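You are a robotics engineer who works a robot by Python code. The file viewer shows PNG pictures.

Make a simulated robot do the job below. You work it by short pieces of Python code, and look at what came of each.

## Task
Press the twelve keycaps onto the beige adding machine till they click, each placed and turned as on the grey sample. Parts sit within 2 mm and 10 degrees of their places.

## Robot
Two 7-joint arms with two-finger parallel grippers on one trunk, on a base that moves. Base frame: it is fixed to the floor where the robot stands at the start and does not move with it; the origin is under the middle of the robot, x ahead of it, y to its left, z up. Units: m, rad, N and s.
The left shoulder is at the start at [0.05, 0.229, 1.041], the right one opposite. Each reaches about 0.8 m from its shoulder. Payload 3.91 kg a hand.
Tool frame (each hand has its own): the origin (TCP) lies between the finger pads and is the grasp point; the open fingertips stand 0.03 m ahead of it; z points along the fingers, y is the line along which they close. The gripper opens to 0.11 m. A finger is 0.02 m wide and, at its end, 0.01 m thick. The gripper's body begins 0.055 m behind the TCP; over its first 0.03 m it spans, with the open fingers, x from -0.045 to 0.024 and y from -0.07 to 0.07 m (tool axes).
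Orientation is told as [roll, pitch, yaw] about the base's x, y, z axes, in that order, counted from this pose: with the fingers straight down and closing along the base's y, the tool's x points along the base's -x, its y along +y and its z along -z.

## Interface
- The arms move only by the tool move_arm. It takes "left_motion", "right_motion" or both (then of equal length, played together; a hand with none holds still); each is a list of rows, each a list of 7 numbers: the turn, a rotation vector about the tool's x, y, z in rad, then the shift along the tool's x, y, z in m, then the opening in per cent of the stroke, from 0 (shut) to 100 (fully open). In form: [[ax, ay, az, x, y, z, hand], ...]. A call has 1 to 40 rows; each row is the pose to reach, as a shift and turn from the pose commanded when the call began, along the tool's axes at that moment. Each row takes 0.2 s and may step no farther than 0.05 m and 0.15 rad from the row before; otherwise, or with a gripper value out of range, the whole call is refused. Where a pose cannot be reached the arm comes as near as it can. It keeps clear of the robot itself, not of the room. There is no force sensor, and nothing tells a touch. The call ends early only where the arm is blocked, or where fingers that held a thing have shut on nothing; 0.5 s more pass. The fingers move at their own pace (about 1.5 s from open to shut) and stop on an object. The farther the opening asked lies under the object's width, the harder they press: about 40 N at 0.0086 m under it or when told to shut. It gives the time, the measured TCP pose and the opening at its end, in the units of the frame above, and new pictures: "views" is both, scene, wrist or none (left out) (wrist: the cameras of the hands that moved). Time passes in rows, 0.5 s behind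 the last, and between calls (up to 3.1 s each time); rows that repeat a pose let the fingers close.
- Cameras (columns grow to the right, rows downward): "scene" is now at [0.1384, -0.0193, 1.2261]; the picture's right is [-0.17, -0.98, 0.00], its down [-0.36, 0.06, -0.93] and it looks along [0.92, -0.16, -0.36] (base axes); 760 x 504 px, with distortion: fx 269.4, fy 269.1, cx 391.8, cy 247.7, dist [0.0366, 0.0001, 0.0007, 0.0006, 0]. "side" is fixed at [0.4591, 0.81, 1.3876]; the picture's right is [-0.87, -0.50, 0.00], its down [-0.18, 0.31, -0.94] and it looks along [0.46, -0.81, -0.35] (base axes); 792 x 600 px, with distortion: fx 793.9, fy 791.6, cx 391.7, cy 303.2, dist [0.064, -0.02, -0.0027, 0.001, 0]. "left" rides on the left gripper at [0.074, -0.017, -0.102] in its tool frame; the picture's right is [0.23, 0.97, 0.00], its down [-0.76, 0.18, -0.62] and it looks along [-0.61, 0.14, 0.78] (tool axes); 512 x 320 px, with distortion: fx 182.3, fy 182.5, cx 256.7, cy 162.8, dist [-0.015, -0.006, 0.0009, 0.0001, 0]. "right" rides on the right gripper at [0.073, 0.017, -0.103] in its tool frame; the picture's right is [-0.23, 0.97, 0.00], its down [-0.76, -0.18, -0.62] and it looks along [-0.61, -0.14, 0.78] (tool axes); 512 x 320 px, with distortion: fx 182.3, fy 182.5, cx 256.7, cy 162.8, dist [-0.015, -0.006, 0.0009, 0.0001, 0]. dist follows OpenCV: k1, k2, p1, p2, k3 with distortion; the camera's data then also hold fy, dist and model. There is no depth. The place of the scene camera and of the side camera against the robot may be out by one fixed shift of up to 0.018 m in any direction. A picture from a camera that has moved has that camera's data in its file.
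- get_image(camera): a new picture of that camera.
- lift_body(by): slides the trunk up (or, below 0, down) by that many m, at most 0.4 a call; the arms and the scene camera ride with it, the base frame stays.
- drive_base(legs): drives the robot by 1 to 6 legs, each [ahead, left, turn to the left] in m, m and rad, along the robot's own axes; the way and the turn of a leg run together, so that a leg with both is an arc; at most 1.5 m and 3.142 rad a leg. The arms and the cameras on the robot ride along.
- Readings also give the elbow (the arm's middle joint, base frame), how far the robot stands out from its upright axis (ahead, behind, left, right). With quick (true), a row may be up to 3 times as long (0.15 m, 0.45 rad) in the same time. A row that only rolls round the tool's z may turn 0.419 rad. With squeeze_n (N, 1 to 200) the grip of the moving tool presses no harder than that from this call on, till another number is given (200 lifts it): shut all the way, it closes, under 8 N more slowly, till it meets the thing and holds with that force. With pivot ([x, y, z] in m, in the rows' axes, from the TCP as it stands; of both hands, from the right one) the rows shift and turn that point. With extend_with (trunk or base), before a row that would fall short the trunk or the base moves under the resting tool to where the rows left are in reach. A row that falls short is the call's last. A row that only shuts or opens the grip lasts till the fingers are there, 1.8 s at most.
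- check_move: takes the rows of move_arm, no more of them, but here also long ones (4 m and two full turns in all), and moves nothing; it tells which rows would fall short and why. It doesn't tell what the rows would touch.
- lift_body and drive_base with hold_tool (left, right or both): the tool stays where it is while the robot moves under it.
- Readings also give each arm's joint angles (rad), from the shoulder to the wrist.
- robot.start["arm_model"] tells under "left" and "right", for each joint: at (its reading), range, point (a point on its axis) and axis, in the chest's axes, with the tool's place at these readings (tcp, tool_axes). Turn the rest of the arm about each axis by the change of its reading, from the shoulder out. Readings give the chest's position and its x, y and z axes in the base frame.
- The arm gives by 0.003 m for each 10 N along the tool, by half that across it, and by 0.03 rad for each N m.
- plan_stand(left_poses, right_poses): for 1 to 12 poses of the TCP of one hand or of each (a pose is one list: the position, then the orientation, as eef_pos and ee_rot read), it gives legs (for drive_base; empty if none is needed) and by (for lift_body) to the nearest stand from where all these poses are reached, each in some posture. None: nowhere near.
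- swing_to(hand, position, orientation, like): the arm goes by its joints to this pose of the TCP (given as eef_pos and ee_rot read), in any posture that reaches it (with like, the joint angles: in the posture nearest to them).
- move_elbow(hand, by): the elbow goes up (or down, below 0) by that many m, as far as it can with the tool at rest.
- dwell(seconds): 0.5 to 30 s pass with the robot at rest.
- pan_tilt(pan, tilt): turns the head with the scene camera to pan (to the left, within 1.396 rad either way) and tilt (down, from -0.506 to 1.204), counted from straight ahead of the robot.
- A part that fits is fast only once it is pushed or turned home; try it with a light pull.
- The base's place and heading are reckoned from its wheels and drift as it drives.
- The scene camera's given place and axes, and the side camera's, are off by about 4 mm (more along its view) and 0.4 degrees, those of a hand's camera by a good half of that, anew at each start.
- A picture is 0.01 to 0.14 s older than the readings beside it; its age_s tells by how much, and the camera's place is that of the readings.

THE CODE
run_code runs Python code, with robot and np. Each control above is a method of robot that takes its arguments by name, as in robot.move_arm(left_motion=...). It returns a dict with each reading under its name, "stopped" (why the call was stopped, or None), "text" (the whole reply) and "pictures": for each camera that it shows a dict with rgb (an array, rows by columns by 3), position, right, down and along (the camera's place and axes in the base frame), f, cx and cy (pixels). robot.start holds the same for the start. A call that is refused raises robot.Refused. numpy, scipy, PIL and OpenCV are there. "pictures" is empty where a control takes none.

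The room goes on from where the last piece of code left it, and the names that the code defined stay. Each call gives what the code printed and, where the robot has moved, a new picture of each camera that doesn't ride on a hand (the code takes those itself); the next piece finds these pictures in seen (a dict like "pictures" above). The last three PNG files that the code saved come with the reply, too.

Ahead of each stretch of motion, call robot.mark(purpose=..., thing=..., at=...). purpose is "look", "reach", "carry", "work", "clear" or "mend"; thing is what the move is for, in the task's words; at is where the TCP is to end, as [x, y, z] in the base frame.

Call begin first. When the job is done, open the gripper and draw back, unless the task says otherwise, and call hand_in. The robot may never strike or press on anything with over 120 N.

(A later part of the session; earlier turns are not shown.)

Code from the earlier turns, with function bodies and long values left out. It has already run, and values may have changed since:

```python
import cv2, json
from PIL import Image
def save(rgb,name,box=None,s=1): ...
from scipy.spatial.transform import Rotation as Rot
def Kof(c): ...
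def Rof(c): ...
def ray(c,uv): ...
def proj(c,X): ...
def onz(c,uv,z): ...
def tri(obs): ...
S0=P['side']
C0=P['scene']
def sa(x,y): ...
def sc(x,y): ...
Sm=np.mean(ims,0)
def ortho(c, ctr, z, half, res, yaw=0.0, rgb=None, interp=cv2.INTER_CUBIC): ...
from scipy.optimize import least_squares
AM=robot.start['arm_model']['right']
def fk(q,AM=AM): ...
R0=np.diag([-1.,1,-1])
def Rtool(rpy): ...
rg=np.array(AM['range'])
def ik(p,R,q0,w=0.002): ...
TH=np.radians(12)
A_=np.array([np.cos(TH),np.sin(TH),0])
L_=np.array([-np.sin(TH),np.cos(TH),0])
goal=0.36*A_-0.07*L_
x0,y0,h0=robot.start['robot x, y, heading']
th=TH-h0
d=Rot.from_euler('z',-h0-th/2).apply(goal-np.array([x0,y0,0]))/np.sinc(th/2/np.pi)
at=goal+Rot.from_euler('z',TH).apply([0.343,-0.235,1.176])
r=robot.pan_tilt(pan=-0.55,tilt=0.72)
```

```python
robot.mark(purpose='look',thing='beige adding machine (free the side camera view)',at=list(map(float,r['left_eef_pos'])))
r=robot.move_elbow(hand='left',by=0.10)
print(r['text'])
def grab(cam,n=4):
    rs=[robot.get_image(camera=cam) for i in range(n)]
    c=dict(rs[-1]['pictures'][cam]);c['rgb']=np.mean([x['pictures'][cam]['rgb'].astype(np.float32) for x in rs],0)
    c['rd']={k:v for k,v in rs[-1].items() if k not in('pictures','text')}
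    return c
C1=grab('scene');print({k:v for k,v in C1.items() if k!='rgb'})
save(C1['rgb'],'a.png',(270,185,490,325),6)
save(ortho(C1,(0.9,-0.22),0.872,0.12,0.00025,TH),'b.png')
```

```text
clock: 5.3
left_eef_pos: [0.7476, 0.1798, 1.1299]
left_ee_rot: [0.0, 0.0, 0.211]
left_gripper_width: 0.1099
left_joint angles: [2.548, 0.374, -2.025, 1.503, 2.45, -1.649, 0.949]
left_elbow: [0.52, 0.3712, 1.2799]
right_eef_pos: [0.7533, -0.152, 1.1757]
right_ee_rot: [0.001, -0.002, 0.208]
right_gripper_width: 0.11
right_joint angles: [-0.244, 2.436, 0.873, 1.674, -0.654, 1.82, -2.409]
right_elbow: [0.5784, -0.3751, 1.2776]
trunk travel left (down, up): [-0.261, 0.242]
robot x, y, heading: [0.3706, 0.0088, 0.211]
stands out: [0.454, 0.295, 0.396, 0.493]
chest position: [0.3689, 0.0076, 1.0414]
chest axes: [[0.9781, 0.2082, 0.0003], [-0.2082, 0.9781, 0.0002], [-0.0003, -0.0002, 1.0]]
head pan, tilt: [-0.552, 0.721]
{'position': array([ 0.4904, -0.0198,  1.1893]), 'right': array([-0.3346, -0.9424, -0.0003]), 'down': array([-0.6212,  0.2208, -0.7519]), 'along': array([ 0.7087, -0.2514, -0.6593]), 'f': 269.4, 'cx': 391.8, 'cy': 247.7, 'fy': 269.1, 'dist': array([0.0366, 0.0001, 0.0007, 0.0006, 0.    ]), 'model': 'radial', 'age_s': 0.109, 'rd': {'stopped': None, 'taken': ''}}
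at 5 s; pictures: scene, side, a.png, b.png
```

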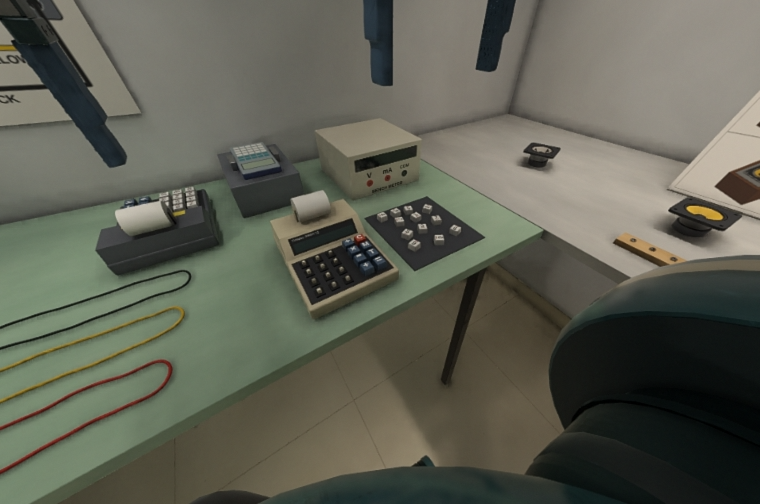

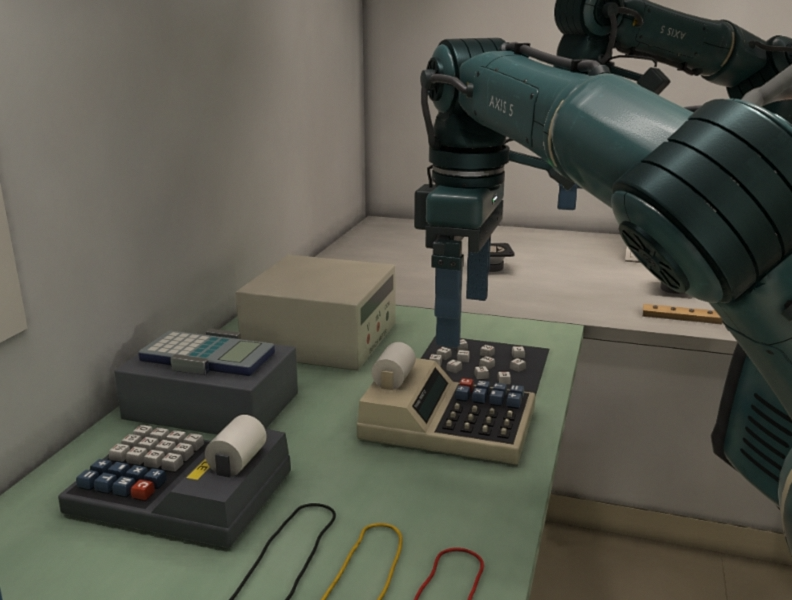

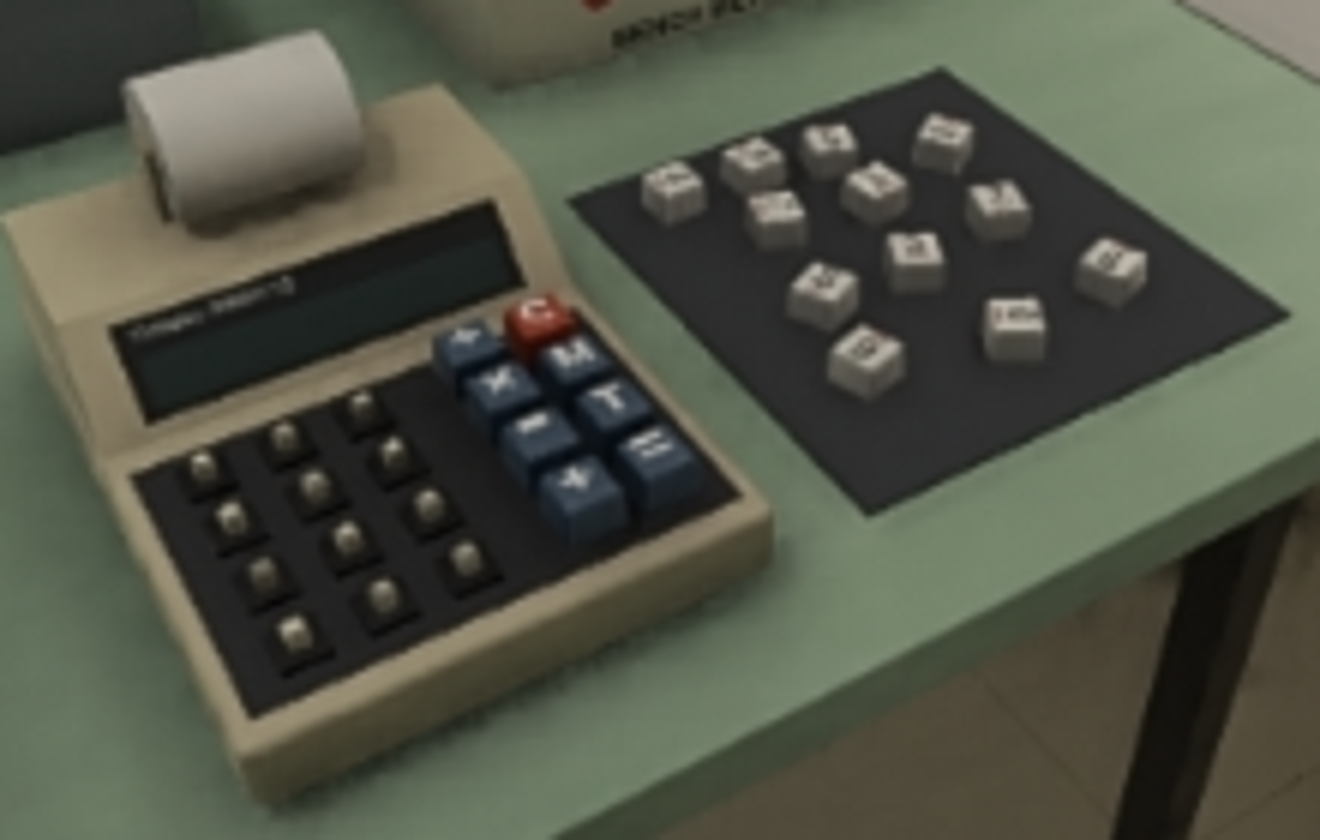

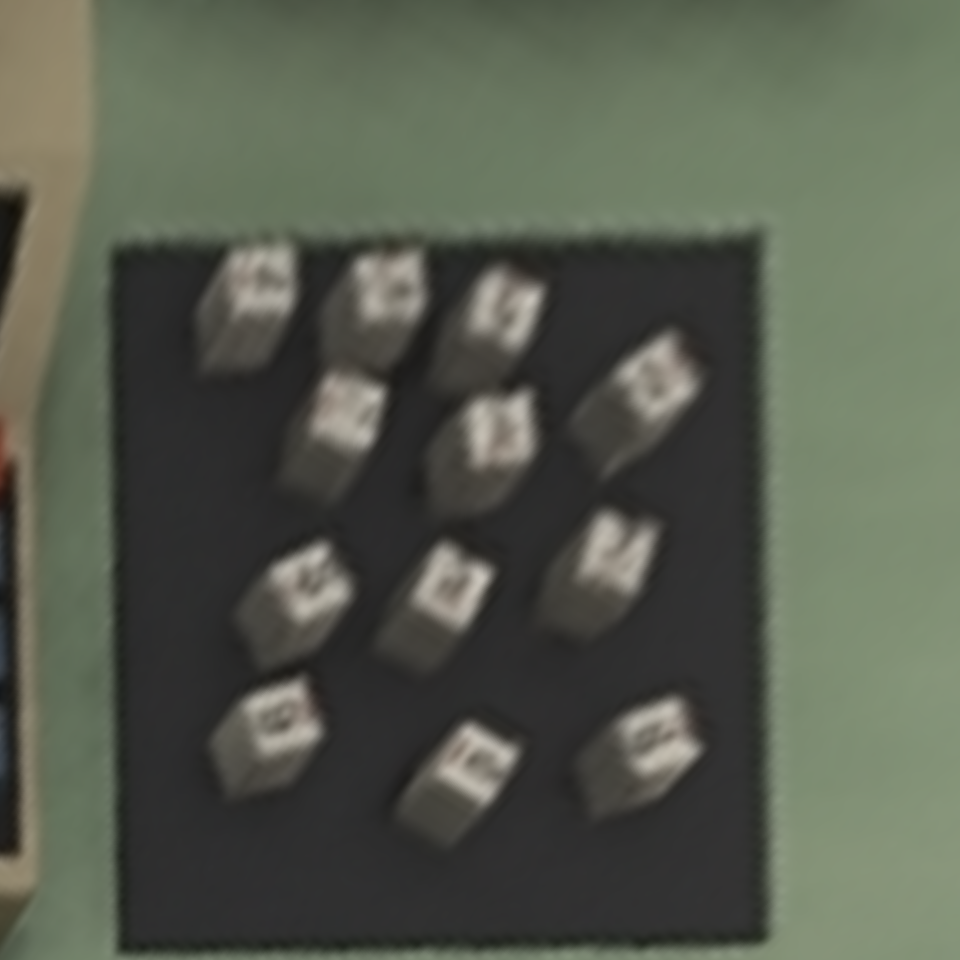

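```python
H0=grab('right');S1=grab('side')
def W(a,l,z): return a*A_+l*L_+np.array([0,0,z])
def AL(p): p=np.asarray(p);return np.stack([p@A_,p@L_,p[...,2]],-1)
def Ry(psi): return Rtool([0,0,TH+psi])
cmd={'p':np.array([0.7534,-0.1519,1.1757]),'R':Rtool([0.0005,-0.0015,0.208]),'psi':0.0,'g':100.}
LOG=[]
def plan(wps,vmax=0.035,wmax=0.14,ramp=2.5,minrows=2,blend=0.012):
    # wps: list of (p,psi,opening m[,speed]) ; smooth path through them
    pts=[np.r_[cmd['p'],cmd['psi'],cmd['g']]];T=[0]
    for w in wps:
        q=np.r_[w[0],w[1],w[2]/0.11*100];v=w[3] if len(w)>3 else vmax
        T.append(T[-1]+max(np.linalg.norm(q[:3]-pts[-1][:3])/v,abs(q[3]-pts[-1][3])/wmax,1e-3));pts.append(q)
    pts=np.array(pts);T=np.array(T)
    n=minrows
    while True:
        k=np.arange(n)+0.5;sp=np.minimum(1,np.minimum(k+.5,n-k+.5)/ramp)
        if sp.sum()>=T[-1]: break
        n+=1
    s=np.cumsum(sp)/sp.sum()*T[-1]
    return np.stack([np.interp(s,T,pts[:,j]) for j in range(5)],1)
def rows_of(Q):
    rows=[]
    for q in Q:
        Rr=cmd['R'].T@Ry(q[3]);rv=Rot.from_matrix(Rr).as_rotvec()
        want=-(q[3]-cmd['psi'])
        if abs(rv[2]-want)>1: rv=rv*(1-2*np.pi/np.linalg.norm(rv))
        rows.append([float(x) for x in np.r_[rv,cmd['R'].T@(q[:3]-cmd['p']),np.clip(q[4],0,100)]])
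    return rows
def run(Q,**kw):
    global last
    last=robot.move_arm(right_motion=rows_of(Q),**kw)
    q=Q[-1];cmd.update(p=q[:3].copy(),psi=float(q[3]),R=Ry(q[3]),g=float(q[4]))
    pm=np.array(last['right_eef_pos']);Rm=Rtool(last['right_ee_rot'])
    LOG.append((cmd['p'].copy(),cmd['psi'],pm,np.array(last['right_ee_rot']),last['right_gripper_width'],np.array(last['right_joint angles'])))
    print('rows',len(Q),'stop',last['stopped'],'t',last['clock'],'cmdAL',AL(cmd['p']),'err mm',np.round(AL(pm-cmd['p'])*1e3,1),'rot mrad',np.round(AL(Rot.from_matrix(Rm@cmd['R'].T).as_rotvec())*1e3,1),'w',last['right_gripper_width'],'q',last['right_joint angles'],'chest',last['chest position'][2])
    return last
def go(wps,kw={},**k): return run(plan(wps,**k),**kw)
tgt=W(0.83,-0.42,0.965)
Q=plan([(tgt,-np.pi/2,0.11)])
print(robot.check_move(right_motion=rows_of(Q))['text'])
robot.mark(purpose='reach',thing='keycaps on the mat',at=tgt.tolist())
run(Q);print(last['text'])
H1=grab('right');H1['last']=last
save(H0['rgb'],'a.png',None,2.5);save(H1['rgb'],'b.png',None,2.5)
save(ortho(H1,(0.89,-0.22),0.872,0.11,0.0002,TH),'c.png')
```

```text
every row is in reach
rows 13 stop None t 8.3 cmdAL [ 0.83  -0.42   0.965] err mm [1.6 0.7 1. ] rot mrad [-0.  -4.  -1.6] w 0.11 q [-0.581, 2.354, 0.468, 1.623, -0.934, 1.312, -1.194] chest 1.0412
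clock: 8.3
left_eef_pos: [0.7477, 0.1798, 1.1298]
left_ee_rot: [0.0, 0.0, 0.209]
left_gripper_width: 0.1099
left_joint angles: [2.559, 0.367, -2.04, 1.503, 2.463, -1.642, 0.939]
left_elbow: [0.5167, 0.3701, 1.2858]
right_eef_pos: [0.9006, -0.2372, 0.966]
right_ee_rot: [0.004, 0.0, -1.363]
right_gripper_width: 0.11
right_joint angles: [-0.581, 2.354, 0.468, 1.623, -0.934, 1.312, -1.194]
right_elbow: [0.6475, -0.3846, 1.219]
right joints allow a turn about the tool's z of: [4.363, -1.92]
trunk travel left (down, up): [-0.261, 0.242]
robot x, y, heading: [0.3706, 0.0088, 0.211]
stands out: [0.538, 0.295, 0.395, 0.515]
chest position: [0.3691, 0.0077, 1.0412]
chest axes: [[0.9781, 0.2083, 0.0001], [-0.2083, 0.9781, 0.0001], [0.0, -0.0001, 1.0]]
head pan, tilt: [-0.552, 0.721]
at 8 s; pictures: scene, side, a.png, b.png, c.png
```

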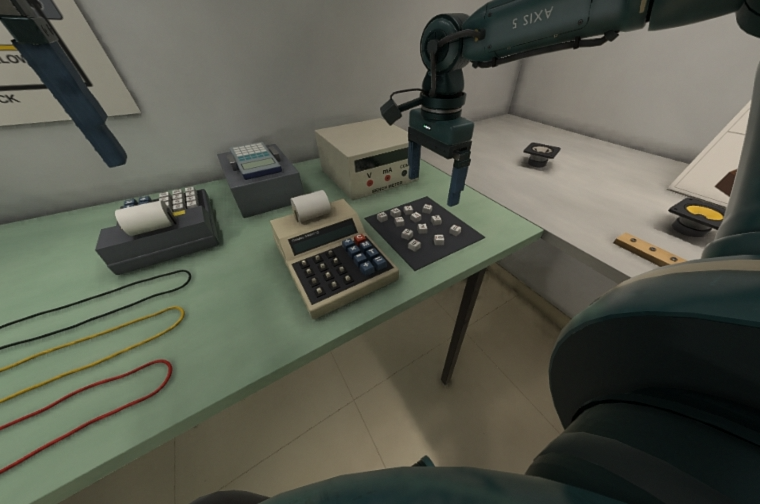

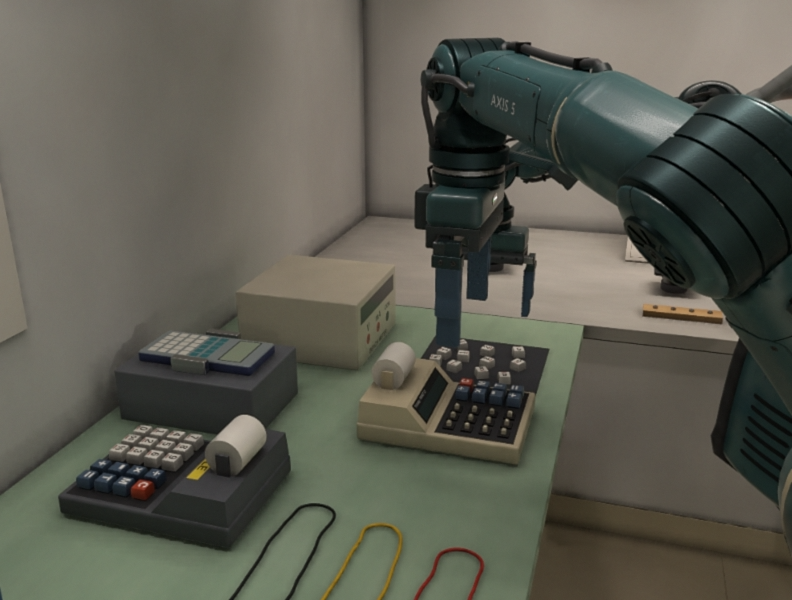

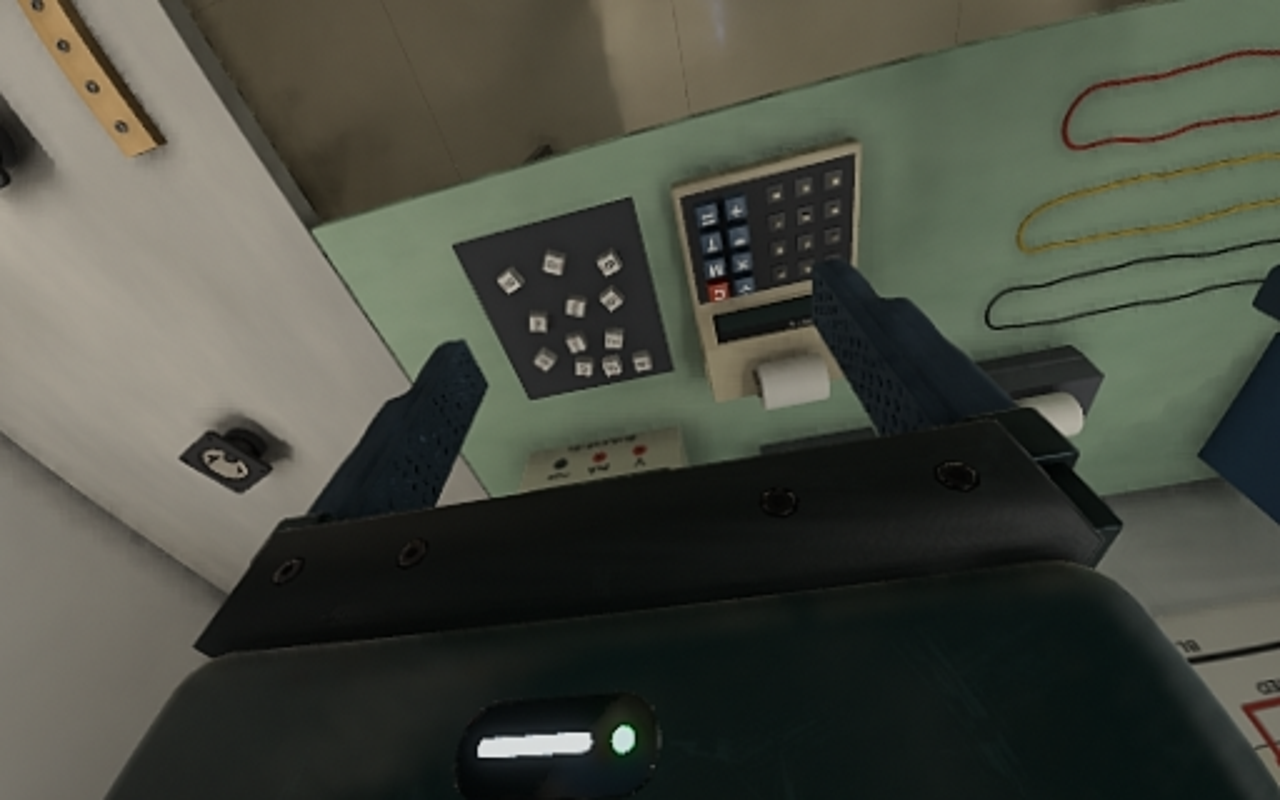

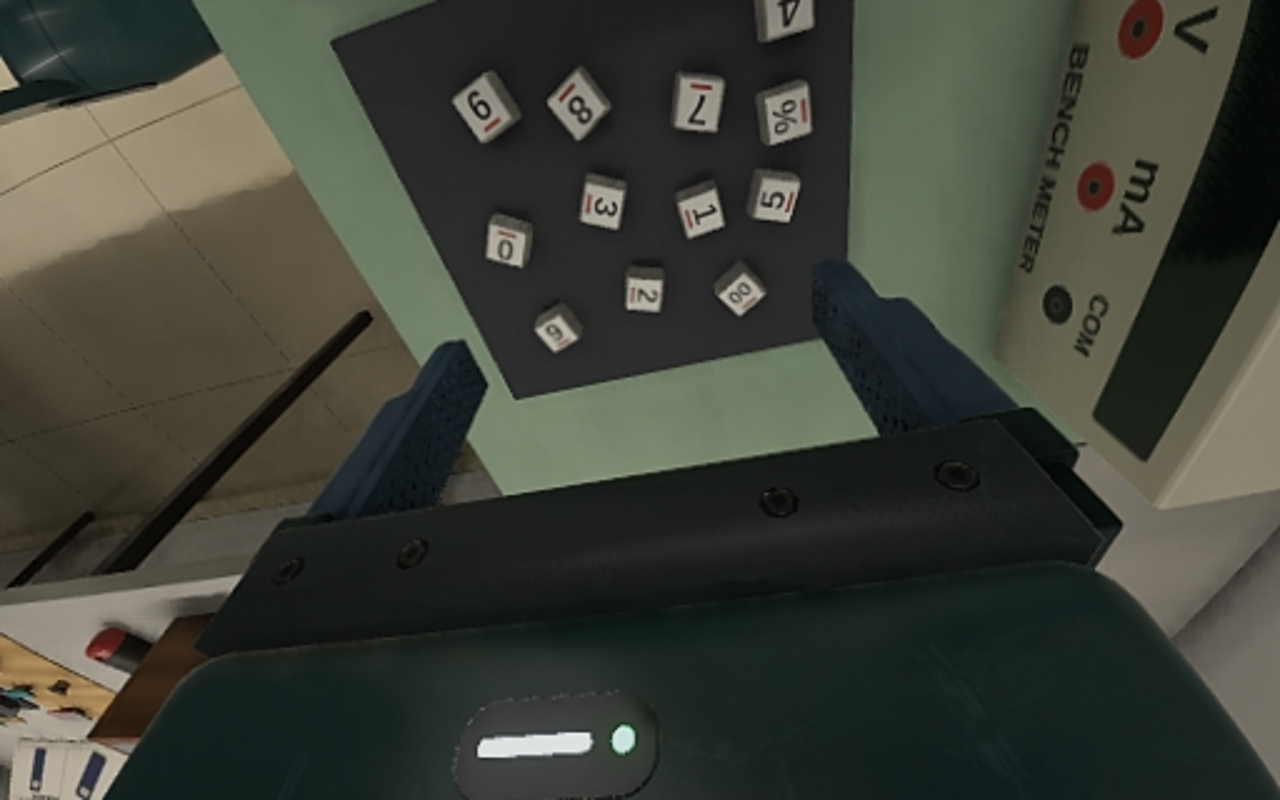

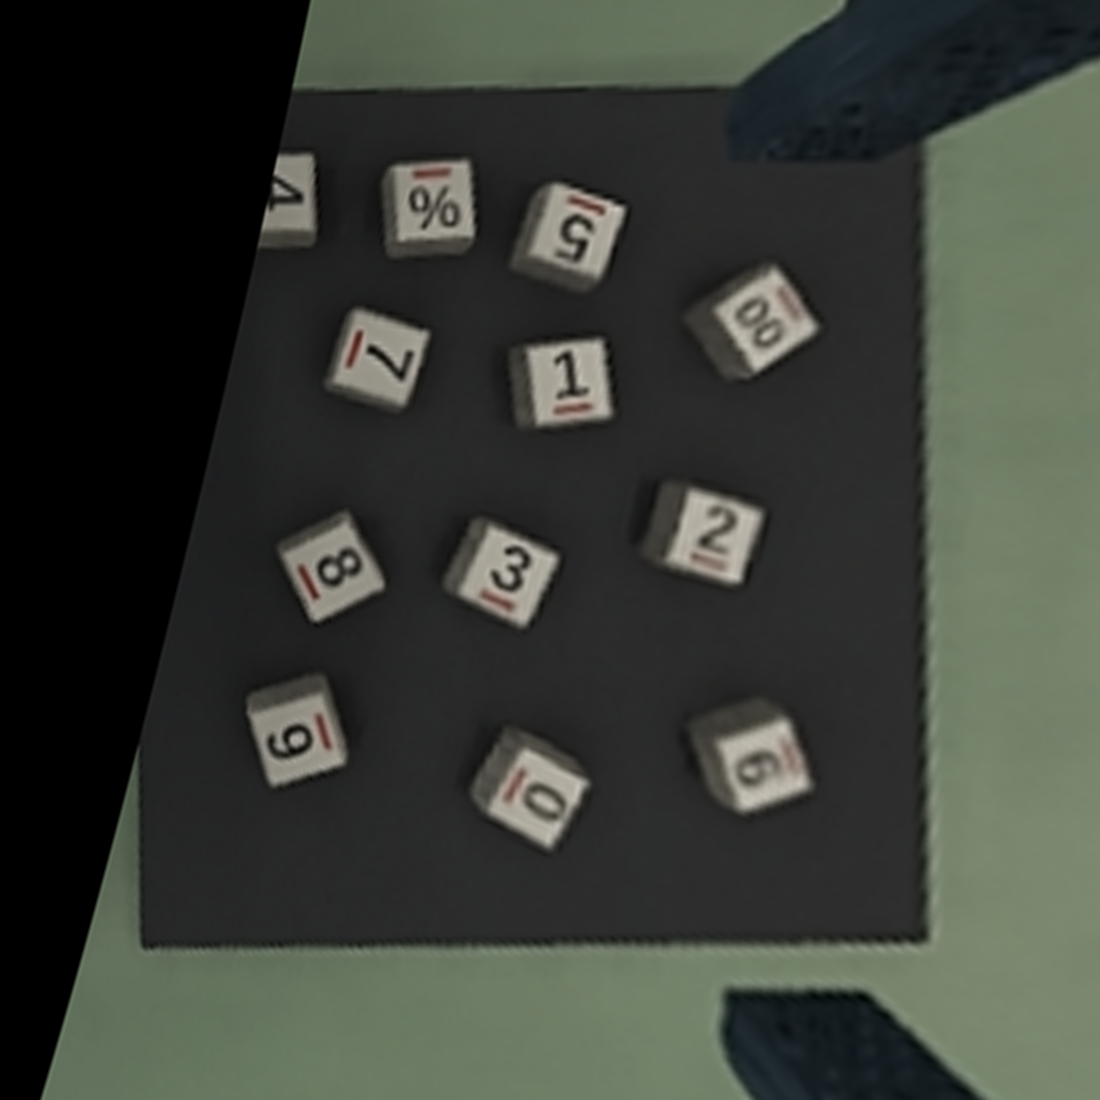

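```python
def h(x,y): return (x/2.5-.3,y/2.5-.3)
def c1(x,y): return (270+x/6-.42,185+y/6-.42)
for n,obs in [('mat near right',[(H0,h(453,245)),(H1,h(515,400))]),('mat near left',[(H0,h(632,197)),(H1,h(331,42))]),('9',[(H0,h(609,264)),(H1,h(482,111))]),('5',[(H0,h(583,371)),(H1,h(775,201))])]:
    X,e=tri(obs);print(n,AL(X),e)
for n,obs in [('mat near right',[(C1,c1(1291,314)),(H1,h(515,400))]),('mat near left',[(C1,c1(868,518)),(H1,h(331,42))]),('mat near right S',[(S0,sa(1046,145)),(H1,h(515,400))])]:
    X,e=tri(obs);print(n,AL(X),e)
print({k:v for k,v in H1.items() if k not in('rgb','last')})
Rm=Rtool(last['right_ee_rot']);print(Rm.T@(H1['position']-last['right_eef_pos']),Rm.T@Rof(H1))
C2=grab('scene');S2=grab('side')
def draw(c,segs,box,s,name,col=(0,255,255),pts=None):
    im=np.array(Image.fromarray(np.clip(c['rgb'],0,255).astype(np.uint8)).crop(box).resize(((box[2]-box[0])*s,(box[3]-box[1])*s),Image.BICUBIC))
    f=lambda uv:tuple(int(round(x*16)) for x in ((uv-np.array(box[:2])+.5)*s-.5))
    for a,b in segs:
        u=proj(c,[a,b]);cv2.line(im,f(u[0]),f(u[1]),col,1,cv2.LINE_AA,4)
    if pts is not None:
        for u in pts: cv2.circle(im,f(np.array(u)),24,(255,0,0),-1,cv2.LINE_AA,4)
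    if name: Image.fromarray(im).save(name)
    return im
def fingersegs(p,R,w):
    S=[]
    for sg in(1,-1):
        c=[np.array([x,sg*y,0.03]) for x,y in[(-.01,w/2),(.01,w/2),(.01,w/2+.01),(-.01,w/2+.01)]]
        for i in range(4):
            S.append((p+R@c[i],p+R@c[(i+1)%4]));S.append((p+R@c[i],p+R@(c[i]-[0,0,.02])))
    return S
fs=fingersegs(np.array(last['right_eef_pos']),Rm,0.11)
br=lambda c,g=1.8:{**c,'rgb':255*(c['rgb']/255)**(1/g)}
draw(br(H1),fs,(110,80,400,220),5,'a.png');draw(br(C2),fs,(395,130,485,220),10,'b.png');draw(br(S2),fs,(490,245,570,325),10,'c.png');
```

```text
mat near right [ 0.734  -0.4944  0.848 ] [0.002112415799112993, 0.0021124157991130868]
mat near left [ 0.7332 -0.3187  0.8495] [0.0031716631096405045, 0.003171663109640542]
9 [ 0.7827 -0.3533  0.8606] [0.0030553574203473098, 0.00305535742034737]
5 [ 0.8908 -0.413   0.8614] [0.003780692642430184, 0.00378069264243029]
mat near right [ 0.7344 -0.4927  0.8517] [0.002751373129389499, 0.0027513731293896384]
mat near left [ 0.7329 -0.3196  0.852 ] [0.004303731560368575, 0.004303731560368615]
mat near right S [ 0.7377 -0.4839  0.8663] [0.0056592359422414865, 0.005659235942241265]
{'position': array([ 0.9   , -0.1624,  1.0666]), 'right': array([ 0.9998, -0.0213,  0.0046]), 'down': array([-0.0195, -0.7819,  0.6231]), 'along': array([-0.0096, -0.623 , -0.7821]), 'f': 182.3, 'cx': 256.7, 'cy': 162.8, 'fy': 182.5, 'dist': array([-0.015 , -0.006 ,  0.0009,  0.0001,  0.    ]), 'model': 'radial', 'age_s': 0.112, 'rd': {'stopped': None, 'taken': ''}}
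[ 0.0733  0.0152 -0.1005] [[-0.2271 -0.7611 -0.6076]
 [ 0.9739 -0.1779 -0.1411]
 [-0.0007 -0.6238  0.7816]]
at 8 s; pictures: a.png, b.png, c.png
```

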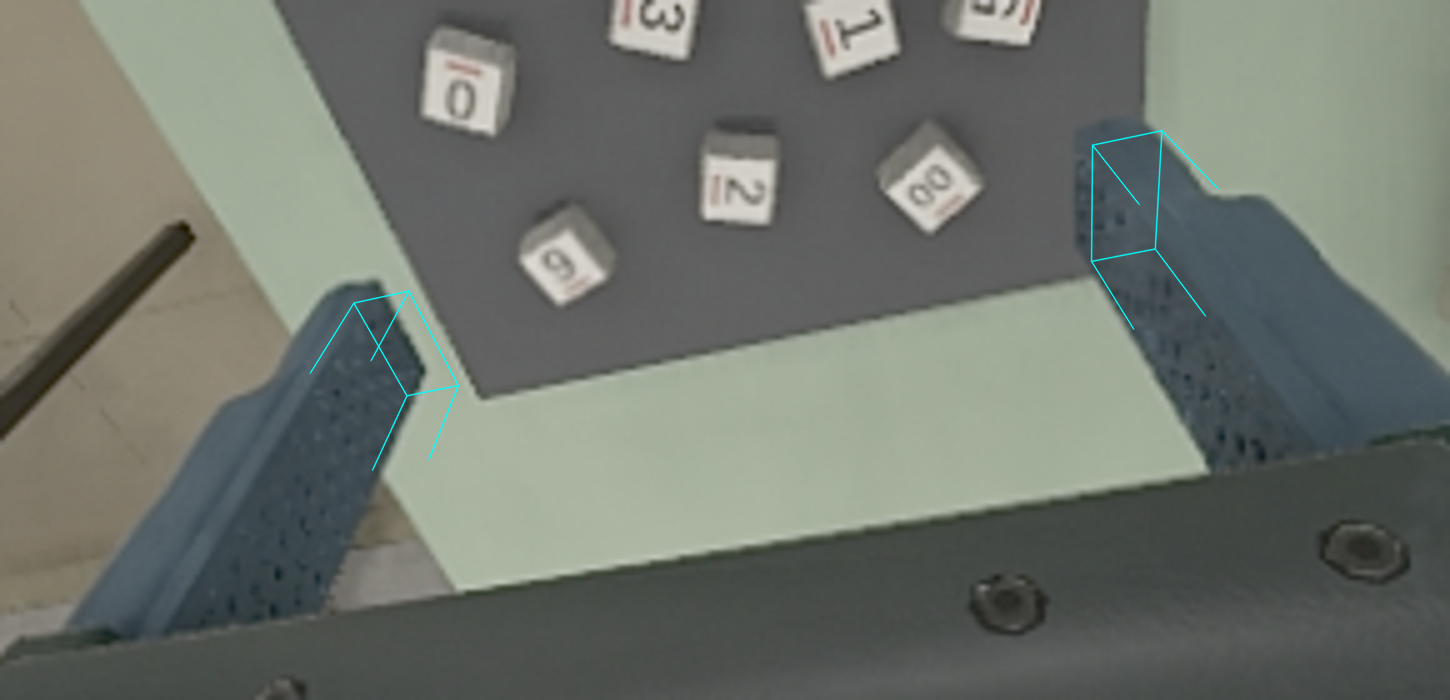

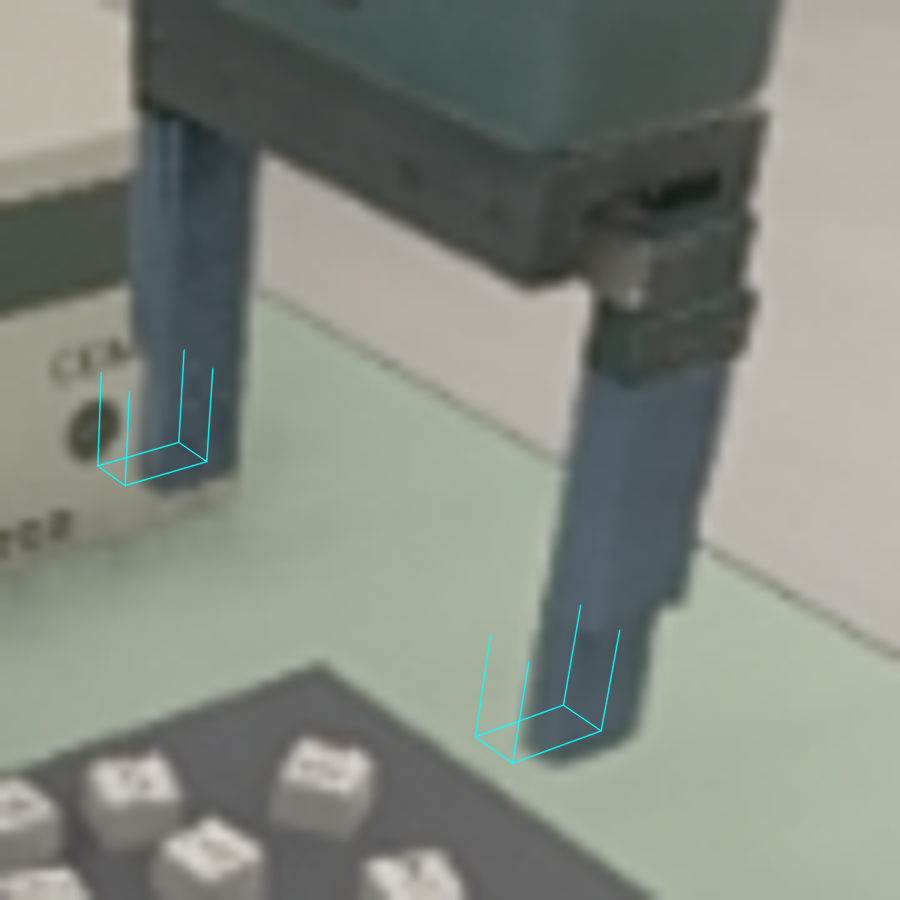

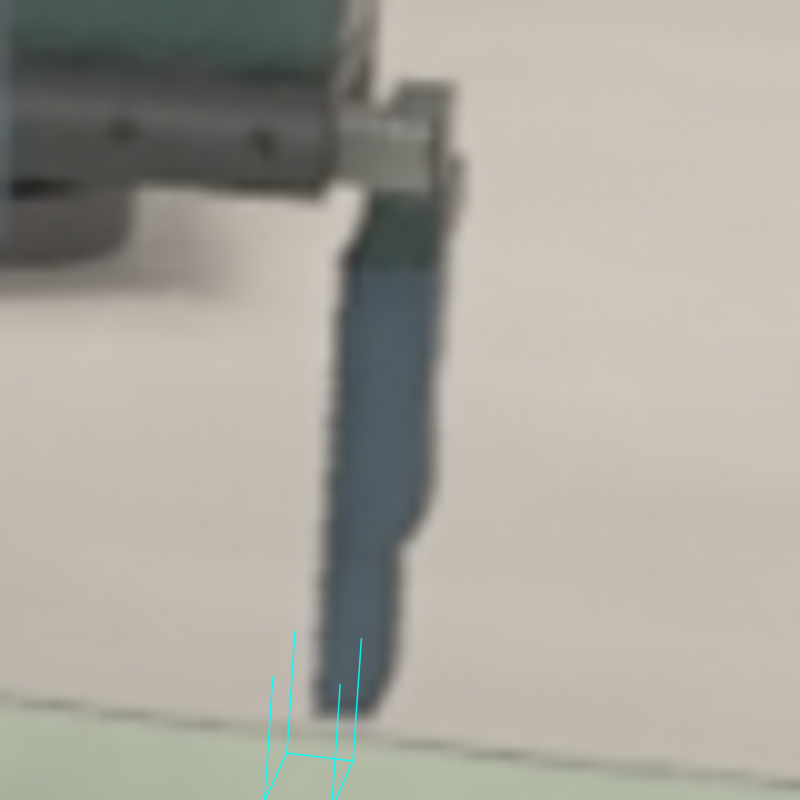

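```python
draw(br(H0,1.4),[],(265,50,355,130),12,'a.png');draw(br(C2,1.4),[],(285,228,400,315),11,'b.png');draw(br(S2,1.4),[],(430,370,540,450),12,'c.png');
print(H0['position'],Rtool([0.0005,-0.0015,0.208]).T@(H0['position']-np.array([0.7534,-0.1519,1.1757])),Rtool([0.0005,-0.0015,0.208]).T@Rof(H0))
print(robot.get_image(camera='right')['text'])
```

```text
[ 0.6783 -0.1511  1.2783] [ 0.0732  0.0163 -0.1027] [[-0.2273 -0.7612 -0.6074]
 [ 0.9738 -0.1773 -0.1422]
 [ 0.0005 -0.6238  0.7816]]
taken
at 8 s; pictures: a.png, b.png, c.png
```

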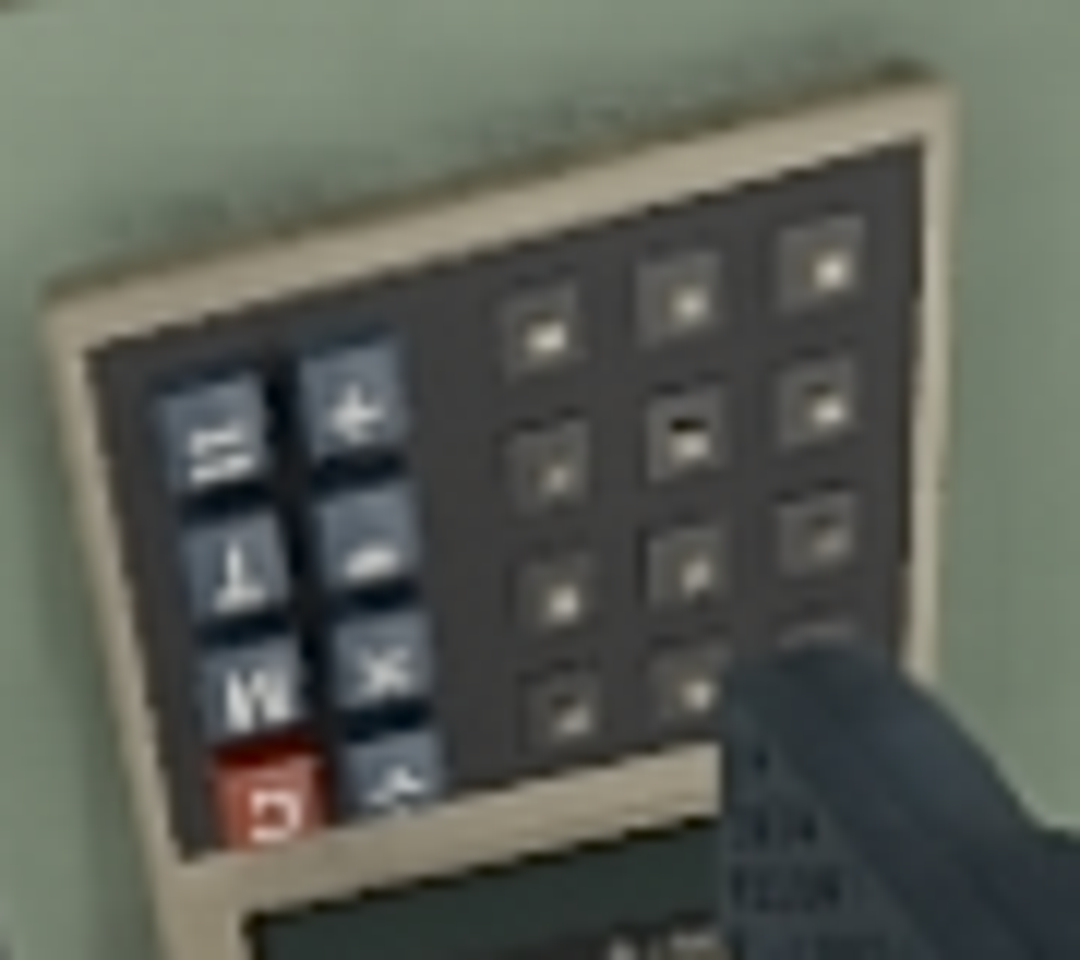

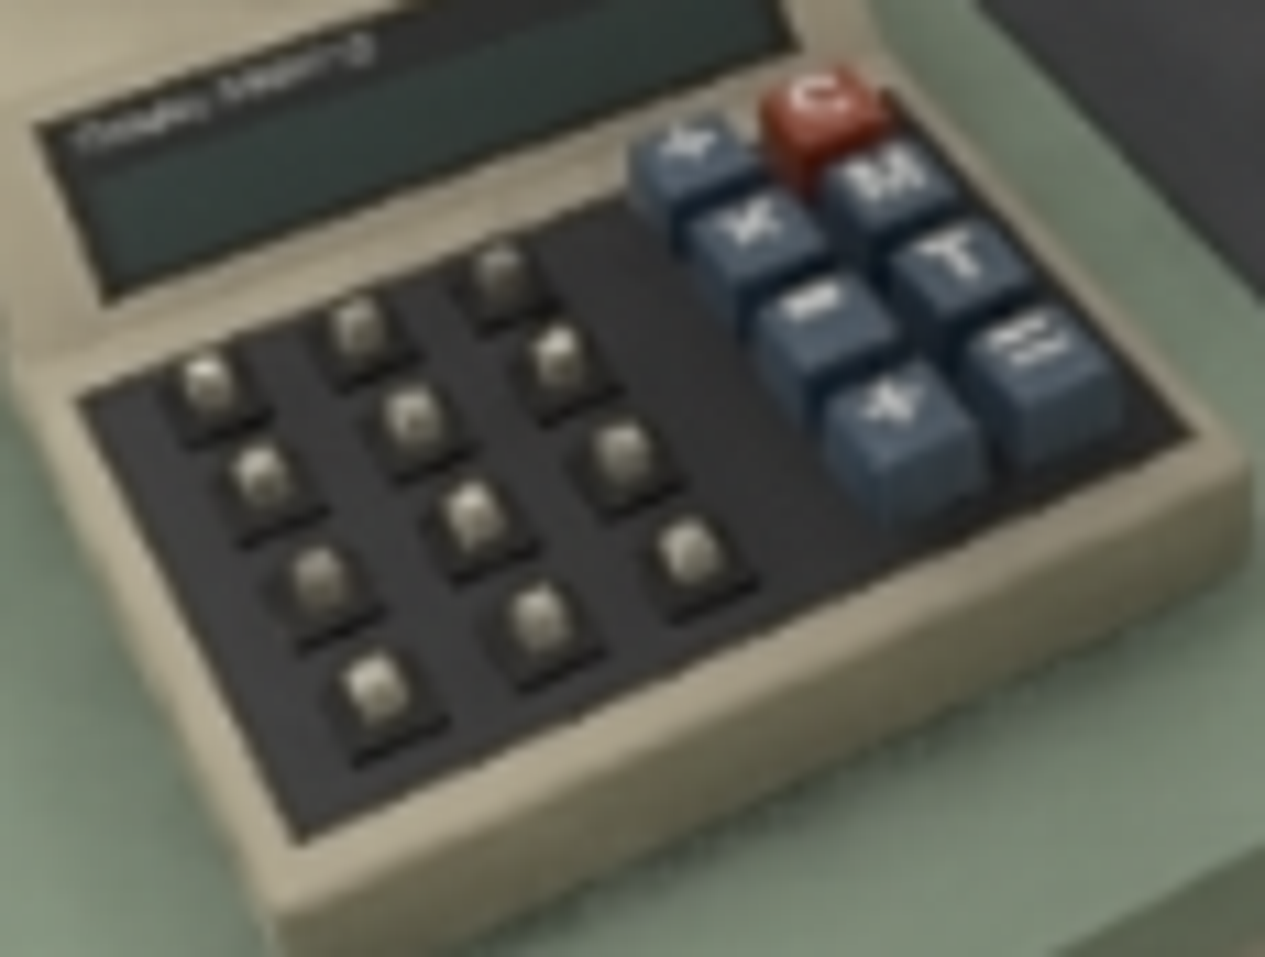

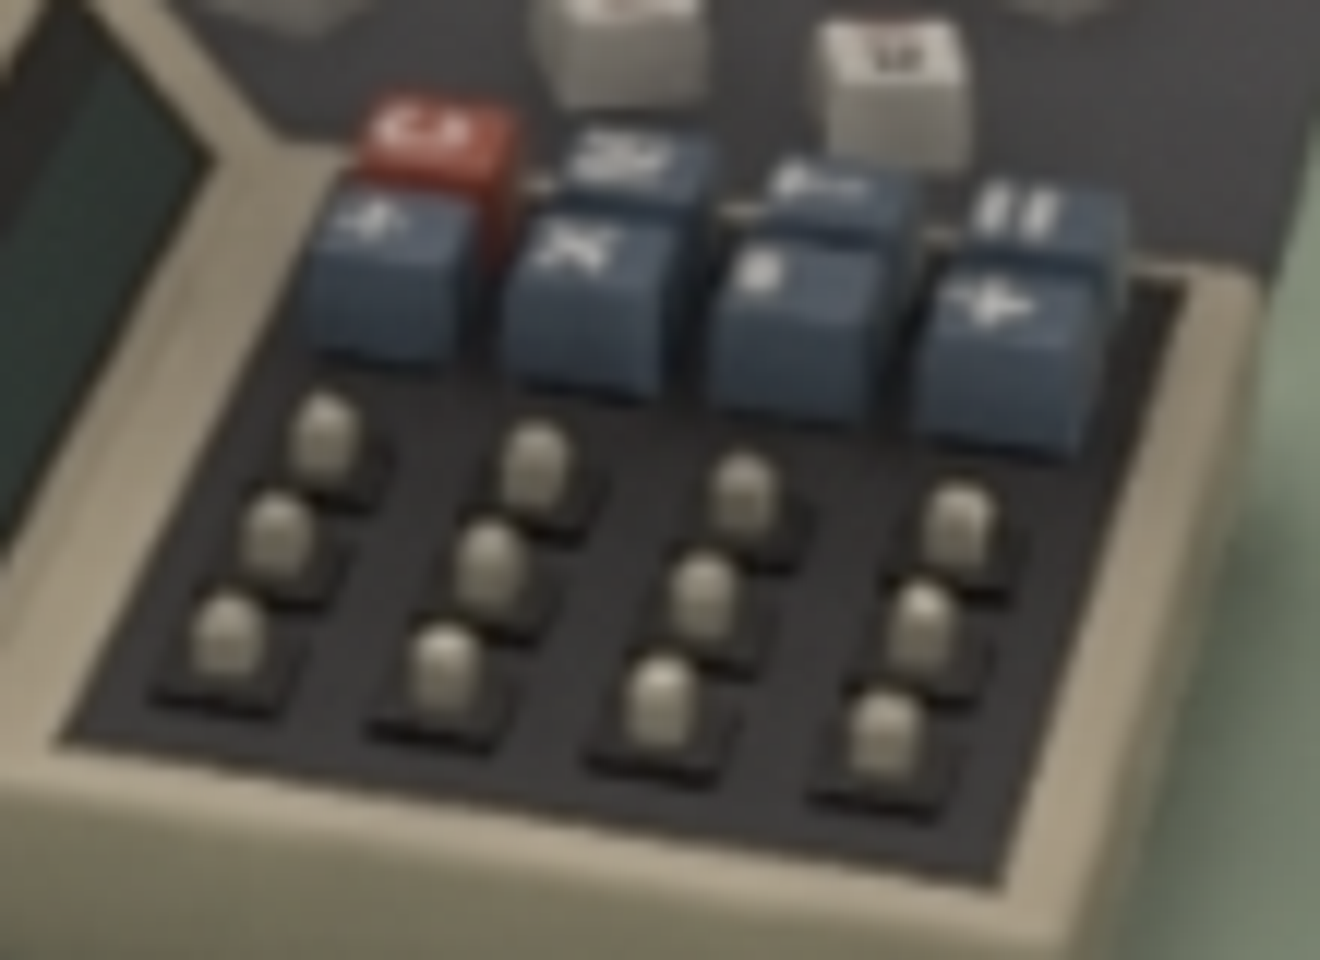

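```python
def TF(c): return {**c,**{k:AL(c[k]) for k in('position','right','down','along')}}
def setpose(c,p,R): return {**c,'position':p,'right':R[:,0],'down':R[:,1],'along':R[:,2],'R':R}
_Rof=Rof
def Rof(c): return c['R'] if 'R' in c else _Rof(c)
def Rz(t): c,s=np.cos(t),np.sin(t);return np.array([[c,-s,0],[s,c,0],[0,0,1.]])
def RV(v): return cv2.Rodrigues(np.asarray(v,float))[0]
def Rt(psi): return Rz(psi)@R0
HE_p=np.array([0.073,0.017,-0.103]);HE_R=Rtool([0.0005,-0.0015,0.208]).T@Rof(H0)
def cr(box,s): return lambda x,y:(box[0]+(x+.5)/s-.5,box[1]+(y+.5)/s-.5)
names=['7','8','9','4','5','6','1','2','3','0','00','%']
op={'4':(277,193),'%':(432,200),'5':(578,228),'00':(768,316),'7':(381,357),'1':(571,381),'2':(717,536),'3':(507,575),'8':(333,571),'9':(298,739),'0':(538,798),'6':(767,766)}
up0={'1':5,'2':-13,'3':-25,'4':-90,'5':158,'%':183,'7':-108,'8':-64,'9':106,'0':-122,'6':110,'00':125}
ctr=AL(np.array([0.89,-0.22,0.872]))
V={'H0':TF(H0),'H1':TF(H1),'C':TF(C2),'S':TF({**S0,'rgb':Sm})}
TP={'H0':(AL(np.array([0.7534,-0.1519,1.1757])),Rz(-TH)@Rtool([0.0005,-0.0015,0.208])),'H1':(np.array([0.8305,-0.4197,0.965]),RV([0,-0.002,-0.001])@Rt(-np.pi/2))}
PO=[] # (view, key, uv, sigma)
for n,(x,y) in op.items():
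    X=ctr+np.array([(550-y)*2e-4,(550-x)*2e-4,0]);PO.append(('H1',('cap',n),proj(V['H1'],X)[0],0.3 if n!='4' else 1))
for n,xy in {'4':(673,178),'%':(752,152),'5':(829,135),'00':(945,129),'7':(776,204),'1':(875,179),'2':(998,195),'3':(914,247),'8':(823,280),'9':(867,345),'0':(1016,312),'6':(1114,256)}.items(): PO.append(('C',('cap',n),c1(*xy),.3))
f=cr((420,330),10)
for n,xy in {'4':(160,265),'%':(243,197),'00':(407,113),'1':(437,222),'7':(345,322),'2':(677,172),'3':(675,287),'8':(615,385),'9':(843,440),'0':(982,308),'6':(985,183)}.items(): PO.append(('S',('cap',{'4':'%','%':'5'}.get(n,n)),f(*xy),.3))
for n,xy in {'9':(609,264),'0':(553,264),'6':(509,282),'8':(611,301),'3':(575,309),'2':(538,324),'7':(613,341),'1':(574,345),'00':(544,362),'5':(583,371),'%':(611,368),'4':(642,364)}.items(): PO.append(('H0',('cap',n),h(*xy),.5))
for v,k,uv in [('H0',(-1,-1),h(453,245)),('H0',(-1,1),h(632,197)),('H0',(1,1),h(673,371)),('H0',(1,-1),h(531,400)),('H1',(-1,-1),h(515,400)),('H1',(-1,1),h(331,42)),('C',(1,-1),c1(940,66)),('C',(-1,-1),c1(1291,314)),('C',(-1,1),c1(868,518)),('C',(1,1),c1(568,201)),('S',(1,-1),sa(480,76)),('S',(-1,-1),sa(1046,145))]: PO.append((v,('mat',k),uv,.3))
fh=cr((265,50),12);fc=cr((285,228),11);fs_=cr((430,370),12)
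for v,k,uv in [('H0',(0,0),fh(82,352)),('H0',(0,1),fh(928,133)),('H0',(1,0),fh(180,868)),('C',(0,0),fc(1198,432)),('C',(0,1),fc(297,848)),('C',(1,1),fc(73,397)),('S',(0,0),fs_(1192,283)),('S',(0,1),fs_(1003,892)),('S',(1,1),fs_(48,745))]: PO.append((v,('plate',k),uv,.3))
# stem tips (row 0 = far, col 0 = left)
for (i,j),xy in {(0,0):(228,603),(0,1):(277,502),(0,2):(325,402),(1,0):(444,635),(1,1):(491,532),(1,2):(537,432),(2,0):(663,667),(2,1):(705,563),(2,2):(745,463),(3,0):(886,702),(3,1):(923,593),(3,2):(960,492)}.items(): PO.append(('S',('stem',(i,j)),fs_(*xy),.4))
for (i,j),xy in {(0,0):(205,366),(0,1):(353,310),(0,2):(495,255),(1,0):(258,462),(1,1):(411,402),(1,2):(556,343),(2,0):(315,563),(2,1):(473,499),(2,2):(621,438),(3,0):(374,670),(3,1):(537,602),(3,2):(688,537)}.items(): PO.append(('C',('stem',(i,j)),fc(*xy),.4))
for (i,j),xy in {(3,0):(832,270),(3,1):(690,303),(3,2):(547,338),(2,0):(829,410),(2,1):(692,445),(2,2):(556,476),(1,1):(696,573),(1,2):(564,603),(0,1):(700,692),(0,2):(572,720)}.items(): PO.append(('H0',('stem',(i,j)),fh(*xy),.4))
f=cr((110,80),5)
for k,xy in [((1,1),(1075,130)),((-1,1),(1076,243)),((1,-1),(378,280)),((-1,-1),(425,372))]: PO.append(('H1',('tip',k),f(*xy),.4))
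PO.append(('S',('tip',(1,-1)),cr((490,245),10)(312,718),.5))
PAR={'he':np.zeros(6),'C':np.zeros(6),'S':np.zeros(6),'tH0':np.zeros(6),'tH1':np.zeros(6),'mat':np.array([0.827,-0.405,0.85,0,0.094,0.088]),'capz':np.array([0.863]),'mach':np.array([0.785,-0.2,0.,0.023,0.885]),'plate':np.array([-0.05,0.05,-0.1,0.04,0.875]),'fw':np.array([0.01])}
for n in names: PAR['cap'+n]=np.r_[ctr[0]+(550-op[n][1])*2e-4,ctr[1]+(550-op[n][0])*2e-4]
def toolpose(P,v): p,R=TP[v];d=P['t'+v];return p+d[:3],RV(d[3:])@R
def camof(P,v):
    c=V[v]
    if v in TP:
        p,R=toolpose(P,v);return setpose(c,p+R@(HE_p+P['he'][:3]),R@RV(P['he'][3:])@HE_R)
    d=P[v[0]];return setpose(c,V[v[0]]['position']+d[:3],RV(d[3:])@_Rof(V[v[0]]))
def M2T(P,X): m=P['mach'];return np.asarray(X,float)@Rz(m[2]).T+[m[0],m[1],0]
def pt(P,key):
    t,k=key
    if t=='cap': return np.r_[P['cap'+k][:2],P['capz'][0]]
    if t=='mat': m=P['mat'];return m[:3]+Rz(m[3])@[k[0]*m[4],k[1]*m[5],0]
    if t=='plate': q=P['plate'];return M2T(P,[q[k[0]],q[2+k[1]],q[4]])
    if t=='stem': m=P['mach'];return M2T(P,[(1.5-k[0])*m[3],(1-k[1])*m[3],m[4]])
    if t=='tip': p,R=toolpose(P,'H1');return p+R@[k[0]*P['fw'][0],k[1]*0.055,0.03]
def solve(P,keys,resf,loss='soft_l1',**kw):
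    sz=[len(P[k]) for k in keys];ix=np.cumsum([0]+sz)
    def un(x): return {**P,**{k:x[ix[i]:ix[i+1]] for i,k in enumerate(keys)}}
    r=least_squares(lambda x:resf(un(x)),np.concatenate([P[k] for k in keys]),x_scale=1e-3,loss=loss,f_scale=2.,**kw)
    sd=np.sqrt(np.diag(np.linalg.pinv(r.jac.T@r.jac)))
    return un(r.x),{k:sd[ix[i]:ix[i+1]] for i,k in enumerate(keys)},r
def priors(P):
    s=lambda a,b:np.r_[[a]*3,[b]*3]
    return np.concatenate([P['he']/s(.0025,.004),P['C']/s(.01,.007),P['S']/s(.012,.008),(P['fw']-0.01)/0.0007]+[P['t'+v]/s(.0008,.003) for v in TP if 't'+v in P])
def res1(P):
    cs={v:camof(P,v) for v in V}
    return np.concatenate([(proj(cs[v],pt(P,k))[0]-uv)/s for v,k,uv,s in PO]+[priors(P)])
PAR,SD,r_=solve(PAR,list(PAR),res1)
for k in PAR: print(k,PAR[k],SD[k])
print(np.sqrt(np.mean(r_.fun**2)),[(o[0],o[1],np.round(r_.fun[2*i:2*i+2],1)) for i,o in enumerate(PO) if np.abs(r_.fun[2*i:2*i+2]).max()>2])
```

```text
he [-0.0043  0.0015  0.0043  0.0009  0.0011 -0.0011] [0.0005 0.0005 0.0004 0.0027 0.0029 0.0023]
C [0.0008 0.004  0.0031 0.0051 0.0007 0.0003] [0.0019 0.0018 0.0017 0.0028 0.0031 0.0031]
S [ 0.0022 -0.0018 -0.0038  0.0092  0.0016  0.0018] [0.0035 0.005  0.0036 0.0027 0.0023 0.003 ]
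tH0 [ 0.0006 -0.0001  0.     -0.0011 -0.0013 -0.0005] [0.0008 0.0007 0.0007 0.0025 0.0026 0.0023]
tH1 [-0.0006  0.0001 -0.      0.0019 -0.      0.0011] [0.0008 0.0007 0.0007 0.0029 0.0028 0.0024]
mat [ 0.831  -0.4059  0.85    0.0111  0.094   0.0862] [0.0009 0.0009 0.0014 0.0033 0.0004 0.0004]
capz [0.8636] [0.0013]
mach [ 0.7865 -0.1814  0.0152  0.0229  0.8863] [0.001  0.001  0.0035 0.0001 0.0014]
plate [-0.049   0.0494 -0.098   0.0405  0.8769] [0.0003 0.0004 0.0006 0.0004 0.0014]
fw [0.0094] [0.0002]
cap7 [ 0.8648 -0.3714] [0.0009 0.0008]
cap8 [ 0.8209 -0.3617] [0.0009 0.0008]
cap9 [ 0.786  -0.3545] [0.0008 0.0008]
cap4 [ 0.8985 -0.3495] [0.0012 0.001 ]
cap5 [ 0.8914 -0.4118] [0.001  0.0009]
cap6 [ 0.7808 -0.4512] [0.0009 0.001 ]
cap1 [ 0.8599 -0.4105] [0.0009 0.0009]
cap2 [ 0.8282 -0.4406] [0.0009 0.001 ]
cap3 [ 0.8199 -0.3976] [0.0009 0.0009]
cap0 [ 0.7739 -0.4042] [0.0008 0.0009]
cap00 [ 0.8735 -0.4508] [0.001 0.001]
cap% [ 0.897  -0.3818] [0.001  0.0009]
0.564327938705861 [('C', ('mat', (-1, 1)), array([-0.1, -2.3])), ('S', ('plate', (0, 0)), array([-0.5, -2.1]))]
at 8 s; pictures: none, as the robot has not moved
```

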